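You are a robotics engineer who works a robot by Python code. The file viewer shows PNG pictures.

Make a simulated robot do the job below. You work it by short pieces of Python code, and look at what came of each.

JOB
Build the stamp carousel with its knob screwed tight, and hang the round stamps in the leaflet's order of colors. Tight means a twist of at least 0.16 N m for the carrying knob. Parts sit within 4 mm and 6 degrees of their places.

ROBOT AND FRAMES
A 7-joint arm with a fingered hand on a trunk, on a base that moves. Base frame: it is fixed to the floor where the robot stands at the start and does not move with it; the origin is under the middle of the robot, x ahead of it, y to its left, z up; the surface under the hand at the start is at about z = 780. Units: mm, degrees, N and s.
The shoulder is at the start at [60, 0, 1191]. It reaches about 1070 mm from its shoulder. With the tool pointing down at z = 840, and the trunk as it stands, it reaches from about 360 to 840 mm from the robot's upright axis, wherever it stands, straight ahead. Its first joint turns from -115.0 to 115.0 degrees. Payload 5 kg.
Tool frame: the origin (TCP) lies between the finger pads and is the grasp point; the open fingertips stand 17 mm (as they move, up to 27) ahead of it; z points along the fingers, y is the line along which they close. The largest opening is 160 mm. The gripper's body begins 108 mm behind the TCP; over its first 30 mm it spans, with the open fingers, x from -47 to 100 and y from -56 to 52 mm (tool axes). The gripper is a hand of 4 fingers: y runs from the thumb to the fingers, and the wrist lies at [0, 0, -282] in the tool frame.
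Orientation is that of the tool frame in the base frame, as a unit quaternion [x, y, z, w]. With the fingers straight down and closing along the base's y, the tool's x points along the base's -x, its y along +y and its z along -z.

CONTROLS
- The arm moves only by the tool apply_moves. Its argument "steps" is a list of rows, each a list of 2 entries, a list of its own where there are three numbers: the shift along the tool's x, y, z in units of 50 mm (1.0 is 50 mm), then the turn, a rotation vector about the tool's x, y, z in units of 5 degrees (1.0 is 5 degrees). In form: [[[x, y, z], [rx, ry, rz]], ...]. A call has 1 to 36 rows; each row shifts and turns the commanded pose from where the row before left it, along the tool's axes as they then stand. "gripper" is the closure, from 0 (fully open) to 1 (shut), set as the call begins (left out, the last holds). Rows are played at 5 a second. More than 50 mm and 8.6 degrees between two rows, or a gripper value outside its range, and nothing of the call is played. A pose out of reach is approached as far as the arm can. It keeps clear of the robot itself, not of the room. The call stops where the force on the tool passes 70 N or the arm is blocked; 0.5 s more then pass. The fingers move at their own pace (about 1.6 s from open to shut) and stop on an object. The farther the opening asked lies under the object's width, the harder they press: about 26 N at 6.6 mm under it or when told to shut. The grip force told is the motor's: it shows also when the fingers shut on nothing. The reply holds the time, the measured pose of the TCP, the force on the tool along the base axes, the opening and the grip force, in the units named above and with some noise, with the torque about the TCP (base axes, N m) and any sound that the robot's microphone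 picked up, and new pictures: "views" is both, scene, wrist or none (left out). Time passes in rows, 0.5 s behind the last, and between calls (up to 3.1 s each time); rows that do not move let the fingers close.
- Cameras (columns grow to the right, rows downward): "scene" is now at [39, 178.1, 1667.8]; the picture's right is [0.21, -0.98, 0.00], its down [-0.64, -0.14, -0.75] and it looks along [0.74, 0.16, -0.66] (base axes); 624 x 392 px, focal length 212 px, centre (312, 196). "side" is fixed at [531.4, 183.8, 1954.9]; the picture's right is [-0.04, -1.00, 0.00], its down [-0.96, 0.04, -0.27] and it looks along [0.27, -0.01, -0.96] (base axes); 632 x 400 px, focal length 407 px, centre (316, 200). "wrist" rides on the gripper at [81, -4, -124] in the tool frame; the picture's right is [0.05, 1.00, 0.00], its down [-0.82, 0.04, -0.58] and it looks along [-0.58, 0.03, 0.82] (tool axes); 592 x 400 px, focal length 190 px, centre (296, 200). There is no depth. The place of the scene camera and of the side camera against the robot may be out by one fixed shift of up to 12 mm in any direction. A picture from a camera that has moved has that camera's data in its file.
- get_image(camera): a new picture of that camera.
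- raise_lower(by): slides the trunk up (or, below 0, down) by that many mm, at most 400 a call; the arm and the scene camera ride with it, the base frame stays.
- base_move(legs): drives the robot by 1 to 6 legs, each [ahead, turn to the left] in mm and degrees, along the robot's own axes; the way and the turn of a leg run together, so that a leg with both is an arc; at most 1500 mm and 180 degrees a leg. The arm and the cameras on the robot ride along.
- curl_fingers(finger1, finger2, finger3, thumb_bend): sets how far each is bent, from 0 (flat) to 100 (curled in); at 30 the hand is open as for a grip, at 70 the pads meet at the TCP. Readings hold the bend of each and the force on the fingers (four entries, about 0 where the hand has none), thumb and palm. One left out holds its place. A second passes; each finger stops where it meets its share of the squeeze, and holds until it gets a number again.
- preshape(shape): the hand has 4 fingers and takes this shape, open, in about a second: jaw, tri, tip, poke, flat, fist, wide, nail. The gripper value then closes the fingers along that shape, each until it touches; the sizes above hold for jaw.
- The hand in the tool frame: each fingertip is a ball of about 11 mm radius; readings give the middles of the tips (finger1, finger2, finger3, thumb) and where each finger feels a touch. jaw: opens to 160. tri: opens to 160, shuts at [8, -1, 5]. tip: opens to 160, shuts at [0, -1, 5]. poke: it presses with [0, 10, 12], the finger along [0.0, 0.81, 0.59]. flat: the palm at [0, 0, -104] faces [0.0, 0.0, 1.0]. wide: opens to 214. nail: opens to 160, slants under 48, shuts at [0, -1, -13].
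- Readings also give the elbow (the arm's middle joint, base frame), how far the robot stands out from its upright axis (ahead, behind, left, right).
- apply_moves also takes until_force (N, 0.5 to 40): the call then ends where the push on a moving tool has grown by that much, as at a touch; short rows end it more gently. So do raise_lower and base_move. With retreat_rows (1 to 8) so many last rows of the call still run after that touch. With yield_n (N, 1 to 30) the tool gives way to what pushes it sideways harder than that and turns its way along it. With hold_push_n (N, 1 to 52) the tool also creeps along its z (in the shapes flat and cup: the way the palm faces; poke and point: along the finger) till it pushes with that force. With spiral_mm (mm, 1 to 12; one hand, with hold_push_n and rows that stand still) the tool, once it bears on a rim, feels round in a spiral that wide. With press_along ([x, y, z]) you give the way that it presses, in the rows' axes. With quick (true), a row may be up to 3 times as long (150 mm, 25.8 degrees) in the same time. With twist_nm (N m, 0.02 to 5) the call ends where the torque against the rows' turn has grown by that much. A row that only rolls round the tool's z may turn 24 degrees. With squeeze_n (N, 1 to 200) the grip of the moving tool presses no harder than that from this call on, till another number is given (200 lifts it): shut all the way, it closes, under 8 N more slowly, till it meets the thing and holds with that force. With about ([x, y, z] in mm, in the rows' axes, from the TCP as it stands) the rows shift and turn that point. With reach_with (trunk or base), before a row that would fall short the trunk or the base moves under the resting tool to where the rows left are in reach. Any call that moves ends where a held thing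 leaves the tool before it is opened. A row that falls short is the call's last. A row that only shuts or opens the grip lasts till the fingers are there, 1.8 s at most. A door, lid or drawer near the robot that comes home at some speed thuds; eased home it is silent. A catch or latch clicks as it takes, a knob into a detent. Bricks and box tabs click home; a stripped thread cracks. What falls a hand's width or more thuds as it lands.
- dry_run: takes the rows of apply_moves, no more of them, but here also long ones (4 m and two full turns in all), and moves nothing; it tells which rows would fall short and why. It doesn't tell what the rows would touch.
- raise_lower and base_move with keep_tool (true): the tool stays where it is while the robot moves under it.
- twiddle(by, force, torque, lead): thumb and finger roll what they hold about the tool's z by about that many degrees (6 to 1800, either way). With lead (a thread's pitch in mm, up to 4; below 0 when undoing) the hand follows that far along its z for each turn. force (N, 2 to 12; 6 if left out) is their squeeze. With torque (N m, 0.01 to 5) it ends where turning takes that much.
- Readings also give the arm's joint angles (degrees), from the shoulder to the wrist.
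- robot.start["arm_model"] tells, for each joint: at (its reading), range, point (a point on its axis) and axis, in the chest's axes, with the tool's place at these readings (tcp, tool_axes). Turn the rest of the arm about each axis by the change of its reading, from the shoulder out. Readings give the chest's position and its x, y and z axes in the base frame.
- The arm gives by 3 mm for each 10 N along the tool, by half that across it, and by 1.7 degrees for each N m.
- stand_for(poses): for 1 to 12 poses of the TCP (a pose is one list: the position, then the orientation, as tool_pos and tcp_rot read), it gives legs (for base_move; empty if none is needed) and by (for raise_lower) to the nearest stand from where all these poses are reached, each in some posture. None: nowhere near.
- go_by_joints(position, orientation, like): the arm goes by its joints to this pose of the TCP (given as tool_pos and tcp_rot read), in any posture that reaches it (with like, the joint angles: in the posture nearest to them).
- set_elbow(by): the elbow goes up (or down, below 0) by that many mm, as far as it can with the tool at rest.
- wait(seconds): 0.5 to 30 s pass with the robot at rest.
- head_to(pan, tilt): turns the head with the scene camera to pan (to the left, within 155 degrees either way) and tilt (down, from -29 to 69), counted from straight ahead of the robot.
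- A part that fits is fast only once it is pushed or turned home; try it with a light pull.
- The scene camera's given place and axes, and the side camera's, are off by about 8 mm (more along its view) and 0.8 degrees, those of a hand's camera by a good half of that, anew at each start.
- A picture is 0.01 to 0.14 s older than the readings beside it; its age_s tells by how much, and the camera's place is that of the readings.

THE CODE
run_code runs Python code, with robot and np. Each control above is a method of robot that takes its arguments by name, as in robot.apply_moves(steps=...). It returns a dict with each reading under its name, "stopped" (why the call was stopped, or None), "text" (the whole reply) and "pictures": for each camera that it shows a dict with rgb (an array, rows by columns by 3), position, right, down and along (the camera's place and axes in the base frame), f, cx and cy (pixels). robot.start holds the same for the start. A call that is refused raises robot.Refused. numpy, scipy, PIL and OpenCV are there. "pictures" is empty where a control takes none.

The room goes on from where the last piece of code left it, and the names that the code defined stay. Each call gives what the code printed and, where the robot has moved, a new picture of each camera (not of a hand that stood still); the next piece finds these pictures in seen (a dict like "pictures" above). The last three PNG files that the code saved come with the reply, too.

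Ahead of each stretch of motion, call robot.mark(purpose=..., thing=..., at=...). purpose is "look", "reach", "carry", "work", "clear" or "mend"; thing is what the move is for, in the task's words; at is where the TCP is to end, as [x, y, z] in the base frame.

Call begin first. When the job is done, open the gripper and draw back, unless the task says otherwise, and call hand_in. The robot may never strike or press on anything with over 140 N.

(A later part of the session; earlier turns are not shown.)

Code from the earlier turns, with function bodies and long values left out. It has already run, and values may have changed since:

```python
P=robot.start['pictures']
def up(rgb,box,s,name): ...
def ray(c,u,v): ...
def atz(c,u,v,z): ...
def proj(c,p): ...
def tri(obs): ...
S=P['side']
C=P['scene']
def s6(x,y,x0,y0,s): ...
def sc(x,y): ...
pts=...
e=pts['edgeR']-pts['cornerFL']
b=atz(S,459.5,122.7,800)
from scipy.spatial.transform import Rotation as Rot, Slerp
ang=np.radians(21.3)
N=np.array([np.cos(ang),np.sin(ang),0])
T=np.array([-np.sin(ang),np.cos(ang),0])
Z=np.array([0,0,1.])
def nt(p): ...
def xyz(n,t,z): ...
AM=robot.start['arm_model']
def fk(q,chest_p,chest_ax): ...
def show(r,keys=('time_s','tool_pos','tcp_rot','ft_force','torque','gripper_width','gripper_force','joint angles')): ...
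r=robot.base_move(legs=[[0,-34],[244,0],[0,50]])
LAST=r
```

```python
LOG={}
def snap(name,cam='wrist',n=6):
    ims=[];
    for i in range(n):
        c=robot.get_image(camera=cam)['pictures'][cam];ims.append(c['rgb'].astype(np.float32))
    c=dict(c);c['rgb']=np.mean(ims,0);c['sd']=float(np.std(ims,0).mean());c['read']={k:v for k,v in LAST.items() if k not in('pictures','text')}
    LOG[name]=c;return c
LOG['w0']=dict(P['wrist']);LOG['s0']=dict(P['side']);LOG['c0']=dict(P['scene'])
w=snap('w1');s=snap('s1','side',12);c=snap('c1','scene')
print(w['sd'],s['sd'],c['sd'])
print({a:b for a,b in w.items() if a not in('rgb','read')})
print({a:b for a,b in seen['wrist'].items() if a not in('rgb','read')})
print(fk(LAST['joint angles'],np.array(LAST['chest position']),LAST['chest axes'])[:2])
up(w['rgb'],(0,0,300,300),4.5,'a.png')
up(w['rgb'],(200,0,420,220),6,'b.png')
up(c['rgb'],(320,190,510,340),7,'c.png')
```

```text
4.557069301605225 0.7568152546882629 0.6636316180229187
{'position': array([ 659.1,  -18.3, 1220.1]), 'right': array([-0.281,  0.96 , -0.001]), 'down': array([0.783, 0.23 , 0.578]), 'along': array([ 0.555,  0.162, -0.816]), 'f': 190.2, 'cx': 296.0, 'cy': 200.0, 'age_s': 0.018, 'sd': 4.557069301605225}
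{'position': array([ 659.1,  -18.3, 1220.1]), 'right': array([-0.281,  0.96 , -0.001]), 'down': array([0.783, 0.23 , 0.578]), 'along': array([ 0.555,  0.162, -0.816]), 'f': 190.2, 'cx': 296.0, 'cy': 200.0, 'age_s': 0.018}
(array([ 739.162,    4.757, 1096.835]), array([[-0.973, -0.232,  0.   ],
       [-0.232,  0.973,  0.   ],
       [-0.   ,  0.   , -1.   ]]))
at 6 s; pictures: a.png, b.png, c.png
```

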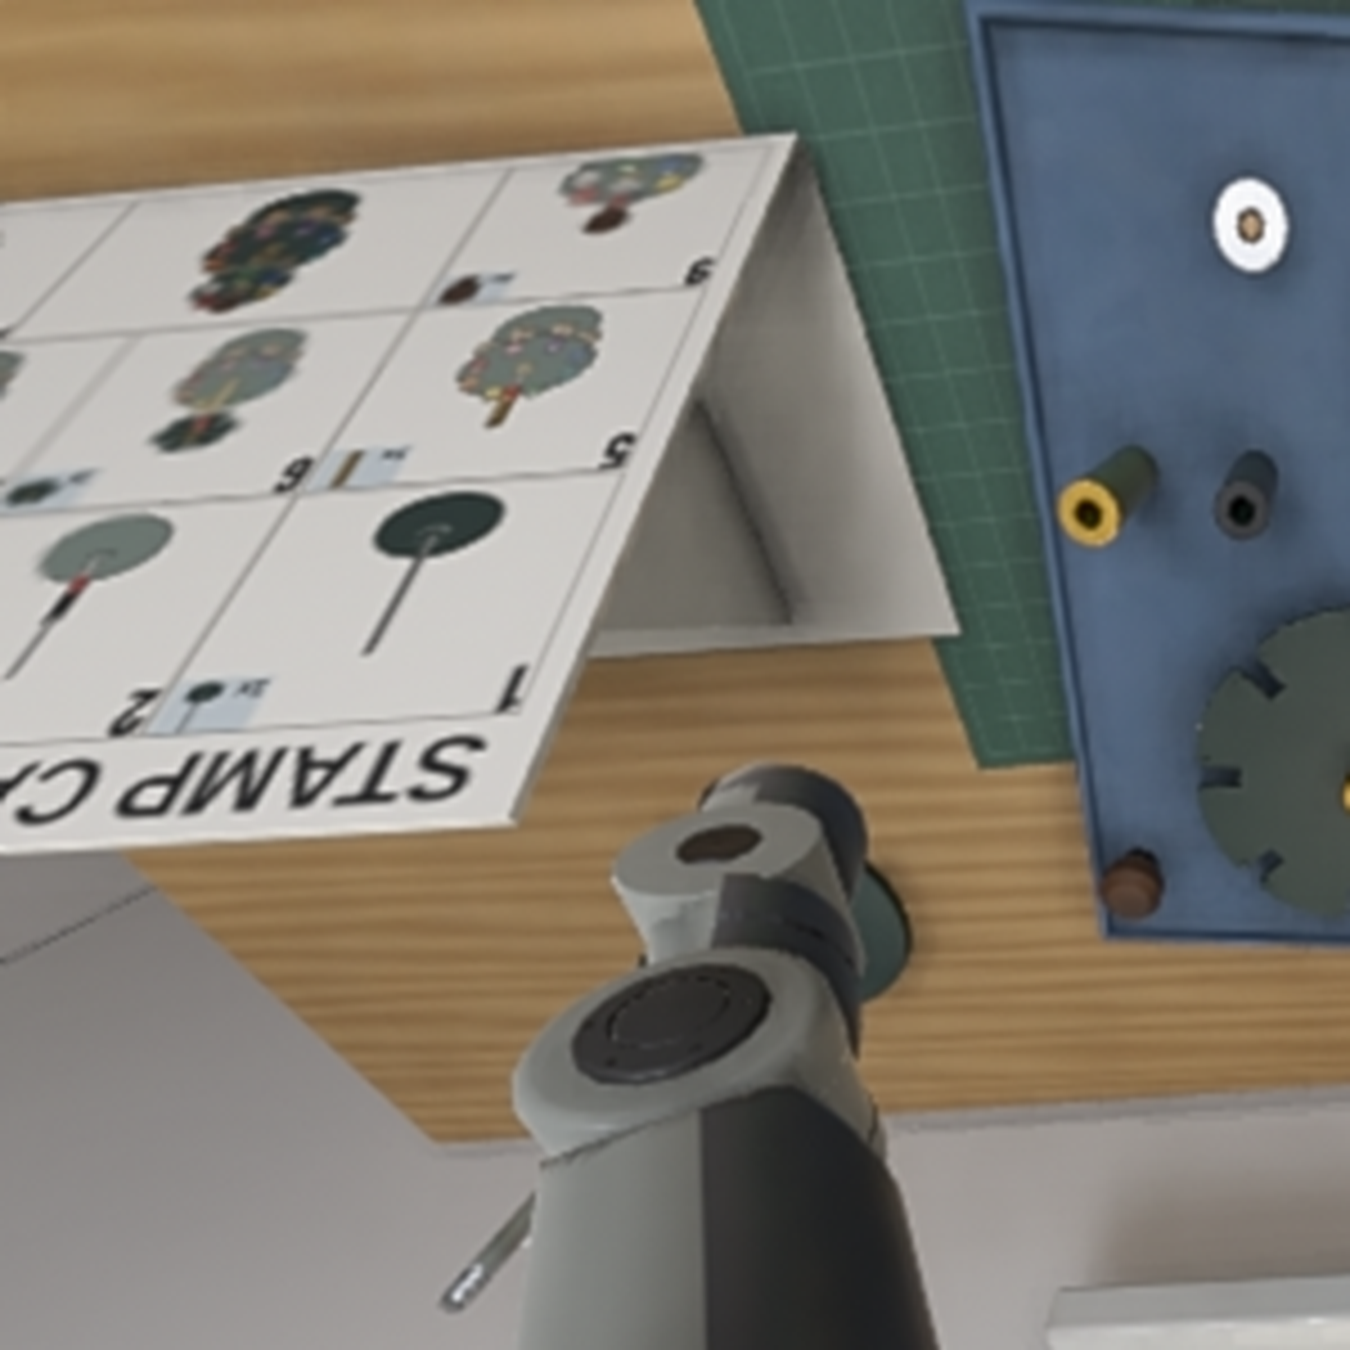

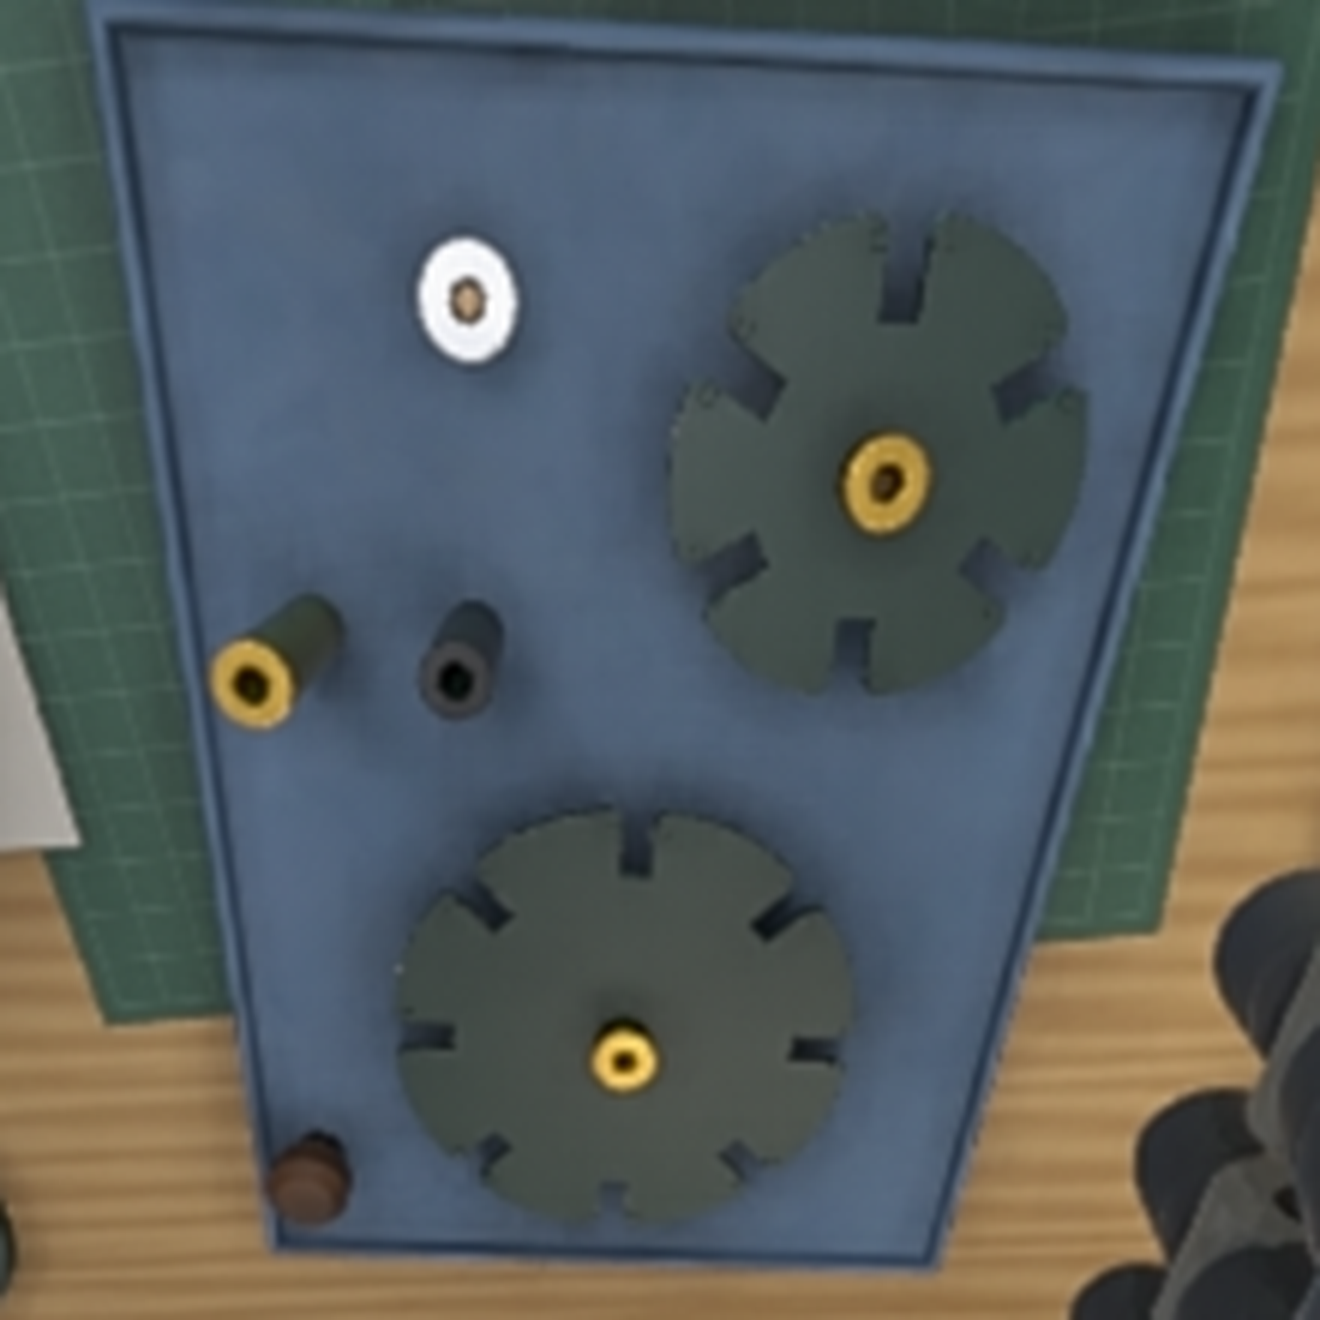

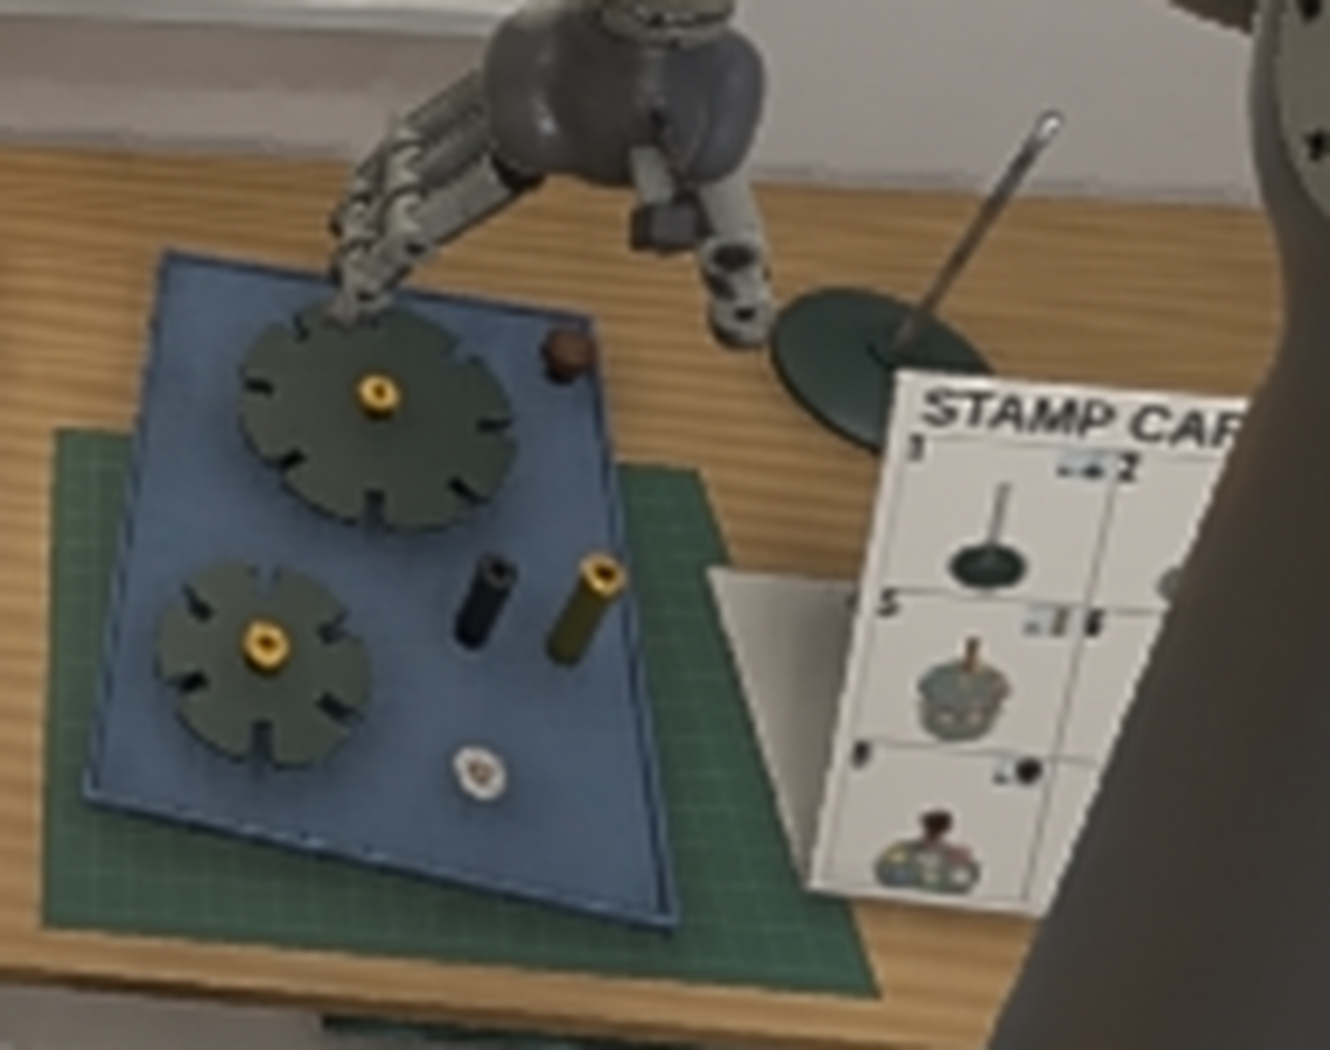

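```python
w1,w0,s1,c1,c0,s0=[LOG[k] for k in('w1','w0','s1','c1','c0','s0')]
TL,e=tri([(w1,516/4.5,825/4.5),(s1,470.8,179.7),(c1,320+897/7,190+369/7),(c0,435,201)]);print(nt(TL),e)
BL,e=tri([(w1,796/4.5,132/4.5),(s1,463.7,255),(c1,320+806/7,190+888/7),(w0,193.7,157.2),(c0,432.2,264.5)]);print(nt(BL),e)
RT,e=tri([(w1,452/4.5,1302/4.5),(s1,489,82.5),(c1,320+1052/7,190+118/7)]);print('rodtop',RT,nt(RT),e)
print(nt(np.array([978.8,-604.5,1032.7])),nt(np.array([837.9,-672,749.4])),nt(atz(s1,420+1025/6,100+607/6,775)))

def Rtool(az,tilt,top=True):
    """tool z tilted by tilt from straight down toward azimuth az (base deg); top: camera on the far/upper side"""
    a=np.radians(az);t=np.radians(tilt)
    h=np.array([np.cos(a),np.sin(a),0])
    z=h*np.sin(t)-Z*np.cos(t)
    x=h*np.cos(t)+Z*np.sin(t)
    if not top:x=-x
    return np.stack([x,np.cross(z,x),z],1)
def pose_of(r): return np.array(r['tool_pos'],float),Rot.from_quat(r['tcp_rot']).as_matrix()
def rows_from(poses,start):
    p,R=start;rows=[]
    for q,Q in poses:
        rows.append([(R.T@(q-p)/50).tolist(),(np.degrees(Rot.from_matrix(R.T@Q).as_rotvec())/5).tolist()])
        p,R=q,Q
    return rows
def path(start,wps,v=45,w=8.0,blend=40,ease=True):
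    """rounded path through way poses; returns list of poses, one per row"""
    ps=[start[0]]+[np.array(a[0],float) for a in wps];Rs=[start[1]]+[a[1] for a in wps]
    dense=[]
    for i in range(len(ps)-1):
        rv=Rot.from_matrix(Rs[i].T@Rs[i+1]).as_rotvec()
        L=max(np.linalg.norm(ps[i+1]-ps[i]),np.degrees(np.linalg.norm(rv))*v/w,1e-6)
        n=max(int(np.ceil(L)),1)
        for k in range(n): dense.append((ps[i]+(ps[i+1]-ps[i])*k/n,Rs[i]@Rot.from_rotvec(rv*k/n).as_matrix()))
    dense.append((ps[-1],Rs[-1]))
    Pd=np.array([d[0] for d in dense]);Q=Rot.from_matrix(np.array([d[1] for d in dense])).as_quat()
    for i in range(1,len(Q)):
        if Q[i]@Q[i-1]<0:Q[i]*=-1
    X=np.hstack([Pd,Q]);cs=np.vstack([np.zeros(7),np.cumsum(X,0)]);M=len(X);Y=X.copy()
    for i in range(M):
        h=int(min(blend,i,M-1-i));Y[i]=(cs[i+h+1]-cs[i-h])/(2*h+1)
    Rr=Rot.from_quat(Y[:,3:])
    dl=np.linalg.norm(np.diff(Y[:,:3],axis=0),axis=1);da=np.degrees((Rr[:-1].inv()*Rr[1:]).magnitude())
    s=np.concatenate([[0],np.cumsum(np.maximum(dl/v,da/w)+1e-9)]);tot=s[-1]
    n=max(int(np.ceil(tot-1e-3)),1)
    if ease and tot>1.5:
        n+=1;wt=np.ones(n);wt[0]=0.6;wt[-1]=0.4
    else: wt=np.ones(n)
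    tt=np.cumsum(wt)/wt.sum()*tot
    out=[]
    for t in tt:
        y=np.array([np.interp(t,s,Y[:,k]) for k in range(7)]);out.append((y[:3],Rot.from_quat(y[3:]).as_matrix()))
    out[-1]=(ps[-1],Rs[-1])
    return out
CMD=(np.array([738.0,4.4,1096.3]),Rtool(13.37,0,False))
CAMT=np.array([81,-4,-124.])
def dry(wps,start=None,**k):
    st=start or CMD
    ps=path(st,wps,**k);print(len(ps),'rows')
    if len(ps)>36: ps=[ps[int(i)] for i in np.round(np.linspace(0,len(ps)-1,36))]
    r=robot.dry_run(steps=rows_from(ps,st));print(r['text']);return r
```

```text
[ 701.931 -486.867 1031.419] [array([-9.8,  2.8]), array([ 0.4, -0.8]), array([-0.2,  1.1]), array([-2.1,  0.6])]
[ 541.939 -471.513  780.873] [array([-6.8,  3.2]), array([-1.8,  2.2]), array([-1.8,  0.6]), array([-5. ,  1.6]), array([-2.5,  0.3])]
rodtop [1097.221 -285.014 1022.798] [ 918.74  -664.112 1022.798] [array([-4.1, -1. ]), array([-0.3, -1.1]), array([-1.5, -0.1])]
[ 692.354 -918.758 1032.7  ] [ 536.559 -930.465  749.4  ] [ 535.901 -911.692  775.   ]
at 6 s; pictures: none, as the robot has not moved
```

```python
def cam_tcp(c):
    # TCP pose from the camera data of a wrist picture
    Rc=np.stack([c['right'],c['down'],c['along']],1);U,_,Vt=np.linalg.svd(Rc);Rc=U@Vt
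    R=Rc@RC_T.T
    return np.array(c['position'])-R@CAMT,R
_Rc=np.stack([w0['right'],w0['down'],w0['along']],1);U,_,Vt=np.linalg.svd(_Rc);_Rc=U@Vt
RC_T=(np.array(AM['tool_axes']).T).T@_Rc
print(RC_T,cam_tcp(w1))
HIST=[]
def run(poses,**k):
    """play poses (one per row), split in calls of 36"""
    global CMD,LAST
    i=0
    while i<len(poses):
        ch=poses[i:i+36]
        r=robot.apply_moves(steps=rows_from(ch,CMD),**k);LAST=r;HIST.append({a:b for a,b in r.items() if a!='pictures'})
        CMD=ch[-1];i+=36
        p,R=pose_of(r);err=p-CMD[0];ea=np.degrees(Rot.from_matrix(CMD[1].T@R).magnitude())
        if r['stopped'] or np.linalg.norm(err)>6 or ea>2.5:
            print('!! stopped/short:',r['stopped'],'err',err,ea);CMD=(p,R);show(r);return r
    print('err',err.round(1),round(ea,2),end=' ');show(r);return r
def go(wps,v=45,w=8.0,blend=40,ease=True,**k): return run(path(CMD,wps,v,w,blend,ease),**k)
Rl=Rtool(21.3,44.8,False)
camp=xyz(596-188*.846,-820,867+188*.533)
pl=camp-Rl@CAMT;print(nt(pl))
wps=[(xyz(585,-480,1055),Rtool(18,22,False)),(pl,Rl)]
r=dry(wps)
```

```text
[[ 0.052 -0.816 -0.576]
 [ 0.999  0.042  0.031]
 [-0.001 -0.577  0.817]] (array([ 737.313,    4.047, 1096.26 ]), array([[-0.973, -0.23 ,  0.003],
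       [-0.23 ,  0.973, -0.002],
       [-0.002, -0.002, -1.   ]]))
[ 581.802 -816.     936.293]
15 rows
every row is in reach
fingertips at the last pose, as now bent (base frame): [[790.0, -470.0, 912.0], [810.0, -463.0, 933.0], [829.0, -455.0, 954.0], [874.0, -633.0, 934.0]]
at 6 s; pictures: scene, wrist, side
```

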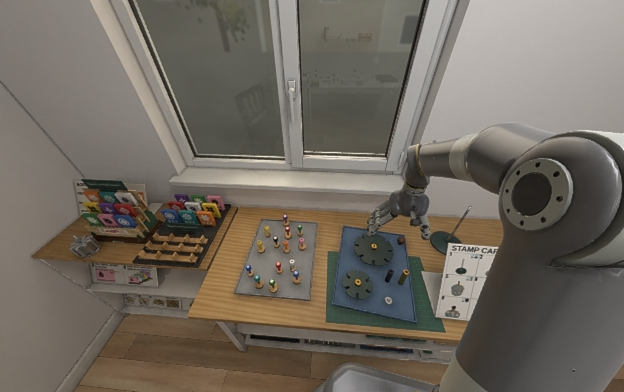

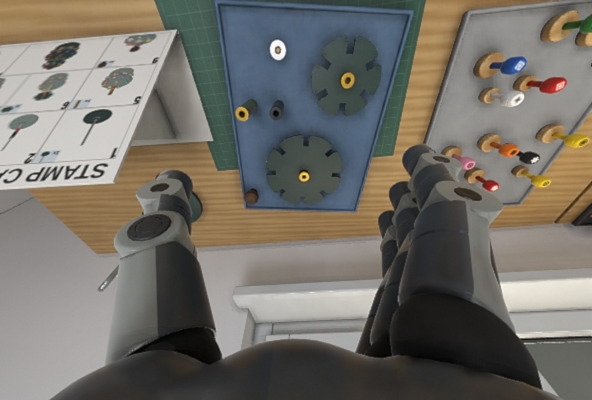

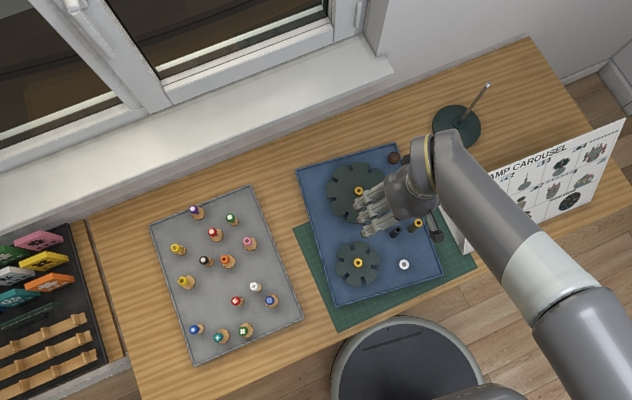

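```python
robot.mark(purpose='look',thing="leaflet's order of colors",at=pl.round().tolist())
r=go(wps)
w=snap('w2',n=16)
print(cam_tcp(w)[0]-CMD[0])
def rot180(rgb): return rgb[::-1,::-1]
up(rot180(w['rgb']),(0,0,592,400),2.6,'a.png')
```

```text
err [-0.1 -1.1 -0.6] 0.2 stopped: None | time_s=10.2 tool_pos=[838.4, -550.0, 935.7] tcp_rot=[-0.17, 0.909, 0.069, 0.375] ft_force=[-0.2, -0.3, 0.4] torque=[-0.02, -0.03, 0.02] gripper_width=160.1 gripper_force=0.1 joint angles=[99.6, 71.0, 58.3, 83.0, -26.6, 39.3, -170.3]
   extra {"joints allow a turn about the tool's z of": [360.0, -10.0]}
[-1.23  -0.518 -0.217]
at 10 s; pictures: scene, wrist, side, a.png
```

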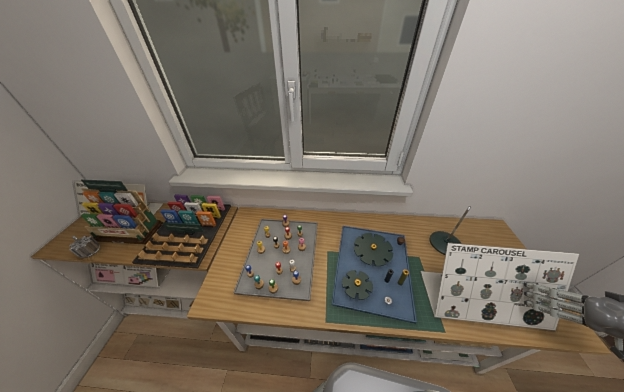

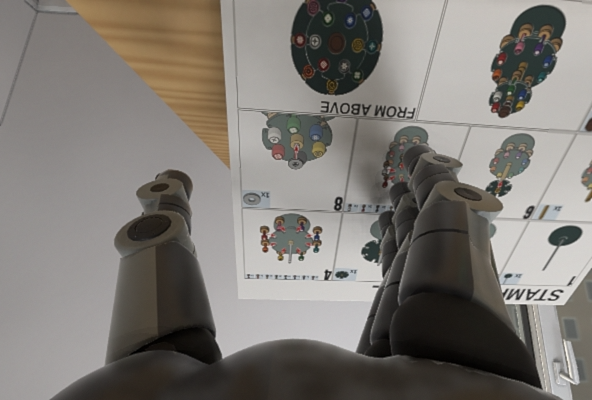

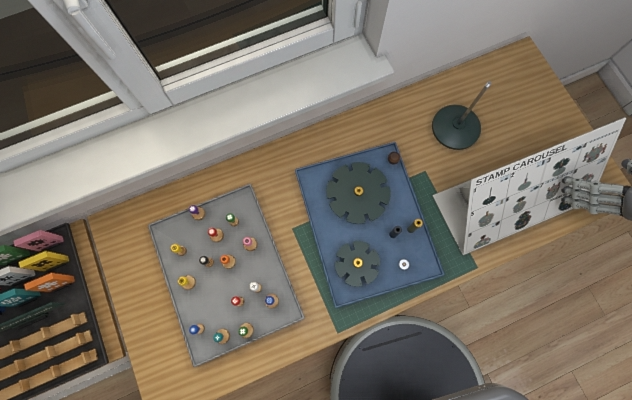

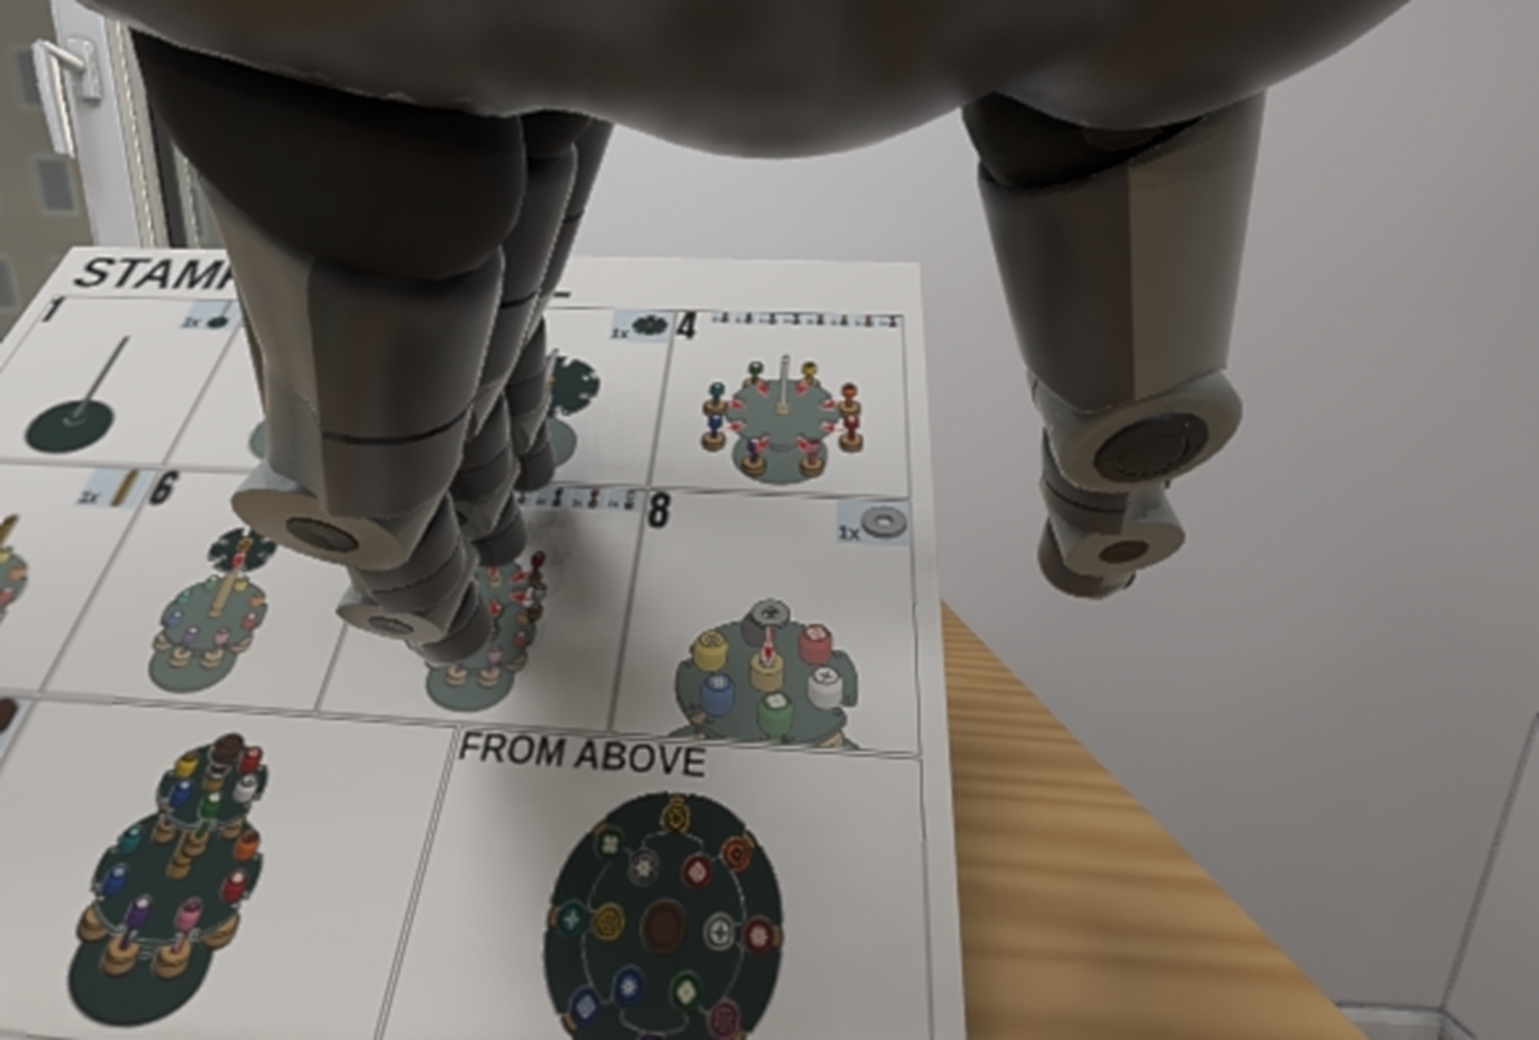

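```python
s=snap('s2','side',16);c=snap('c2','scene',8)
im=rot180(LOG['w2']['rgb'])
def g(im,gam=0.75): return 255*(np.clip(im,0,255)/255)**gam
up(g(im),(200,275,330,400),9,'a.png')
up(g(im),(250,110,360,195),12,'b.png')
up(g(im),(10,180,360,400),4.4,'c.png')
```

```text
at 10 s; pictures: a.png, b.png, c.png
```

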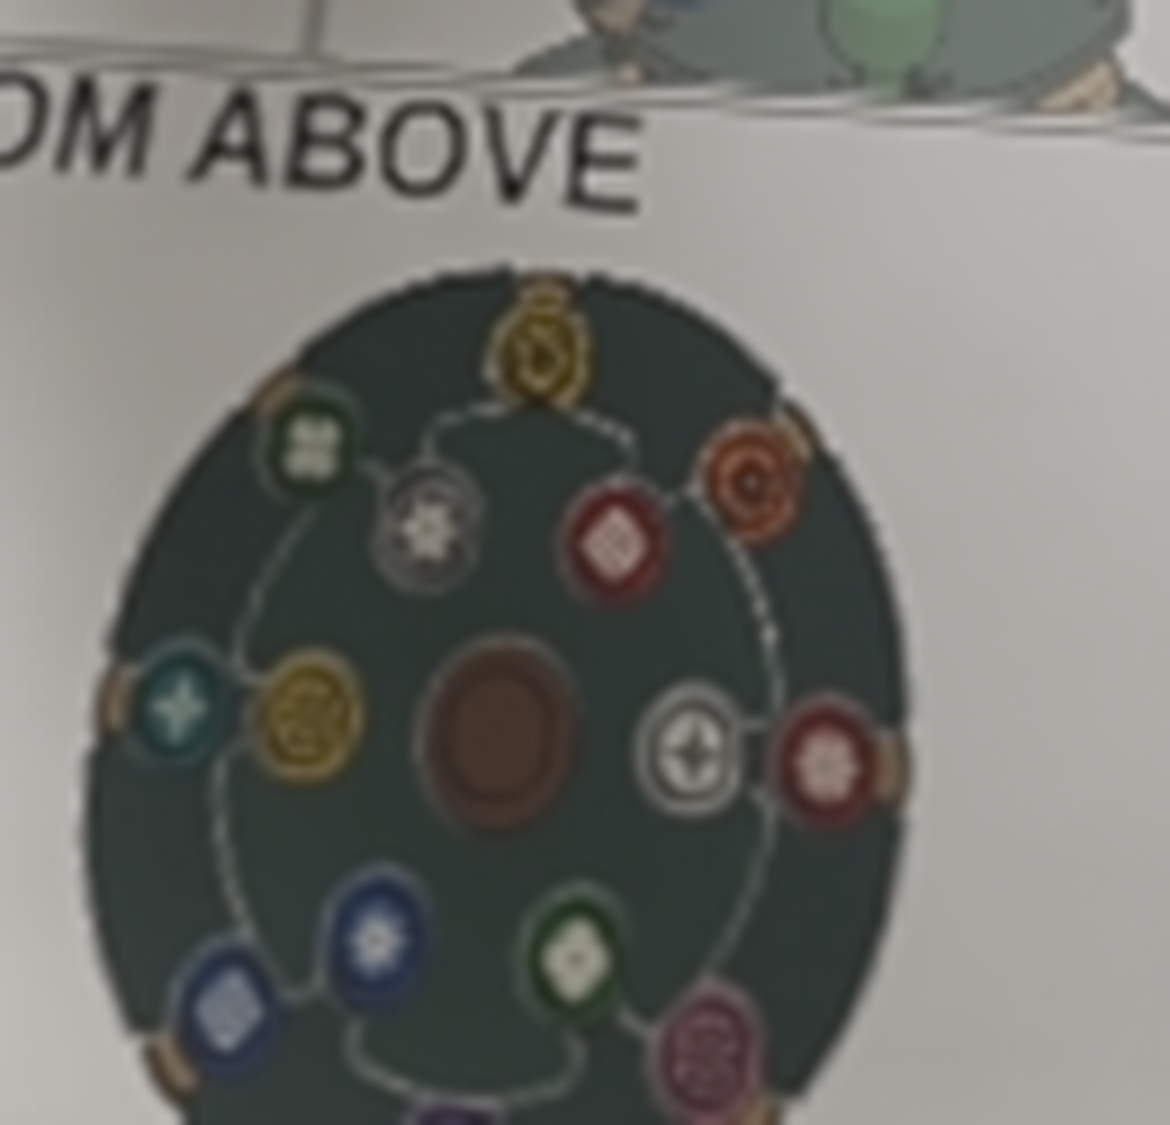

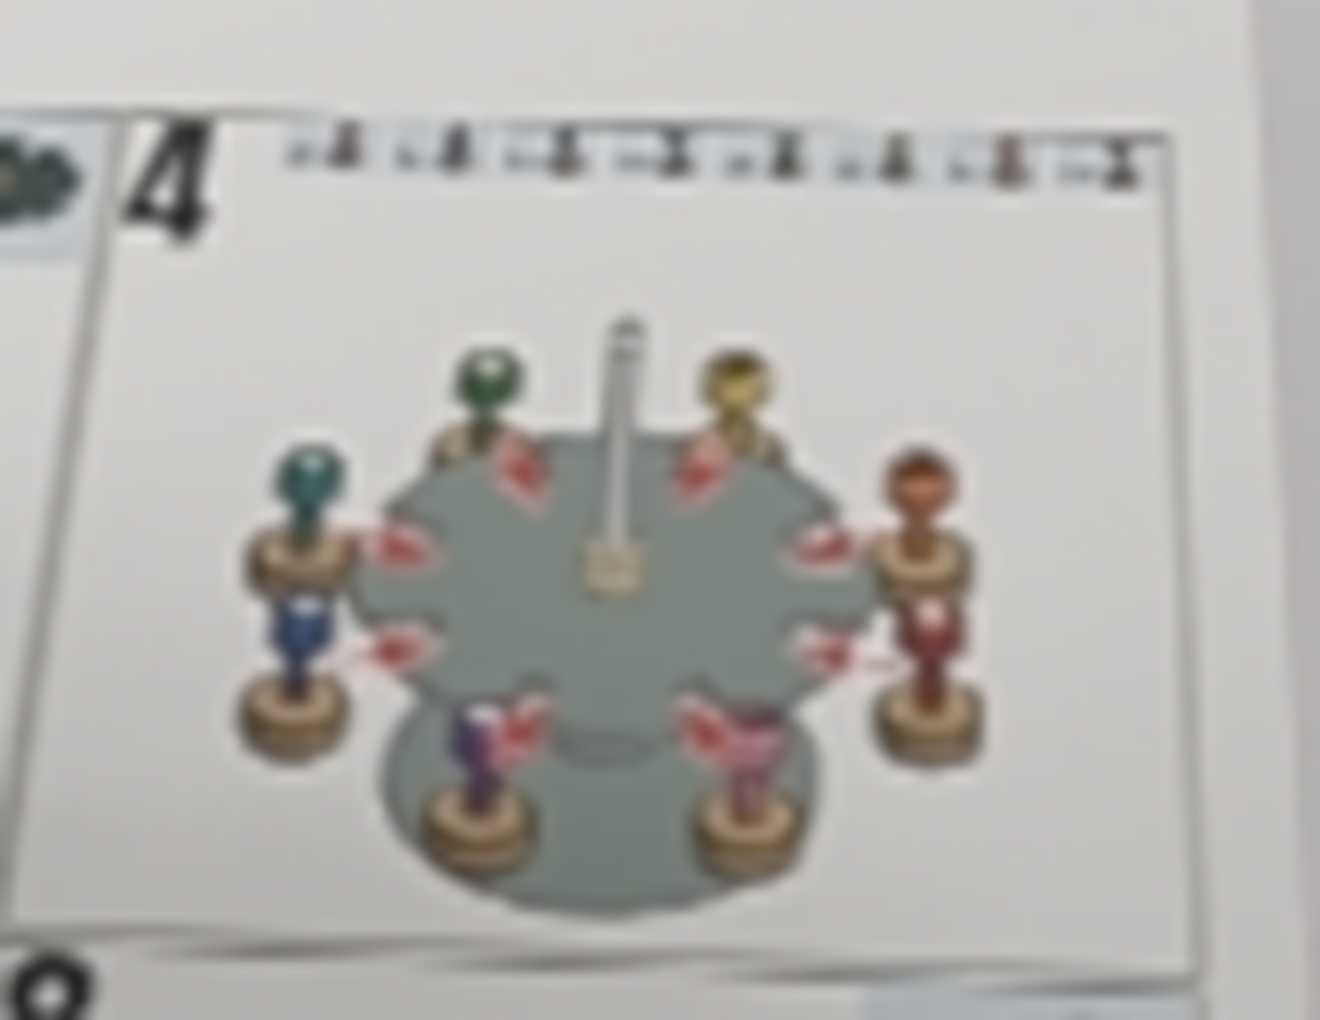

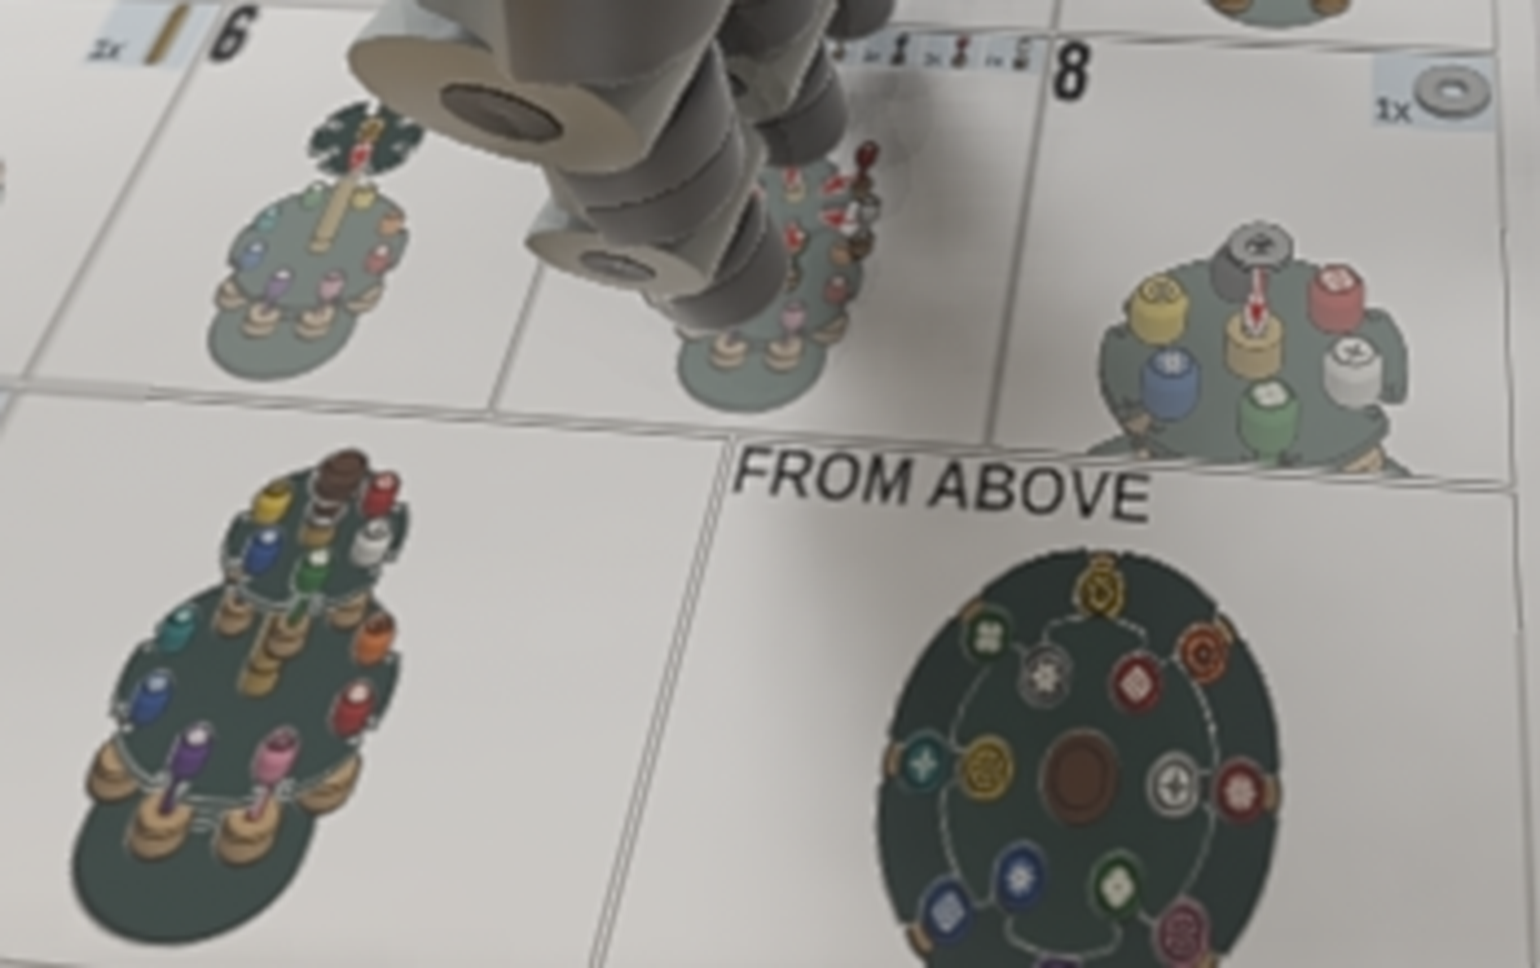

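```python
up(g(LOG['s2']['rgb'],.85),(280,130,490,340),6,'a.png')
up(g(LOG['c2']['rgb'],.8),(220,195,600,345),4,'b.png')
up(g(LOG['w1']['rgb'],.85),(400,0,592,220),6,'c.png')
```

```text
at 10 s; pictures: a.png, b.png, c.png
```

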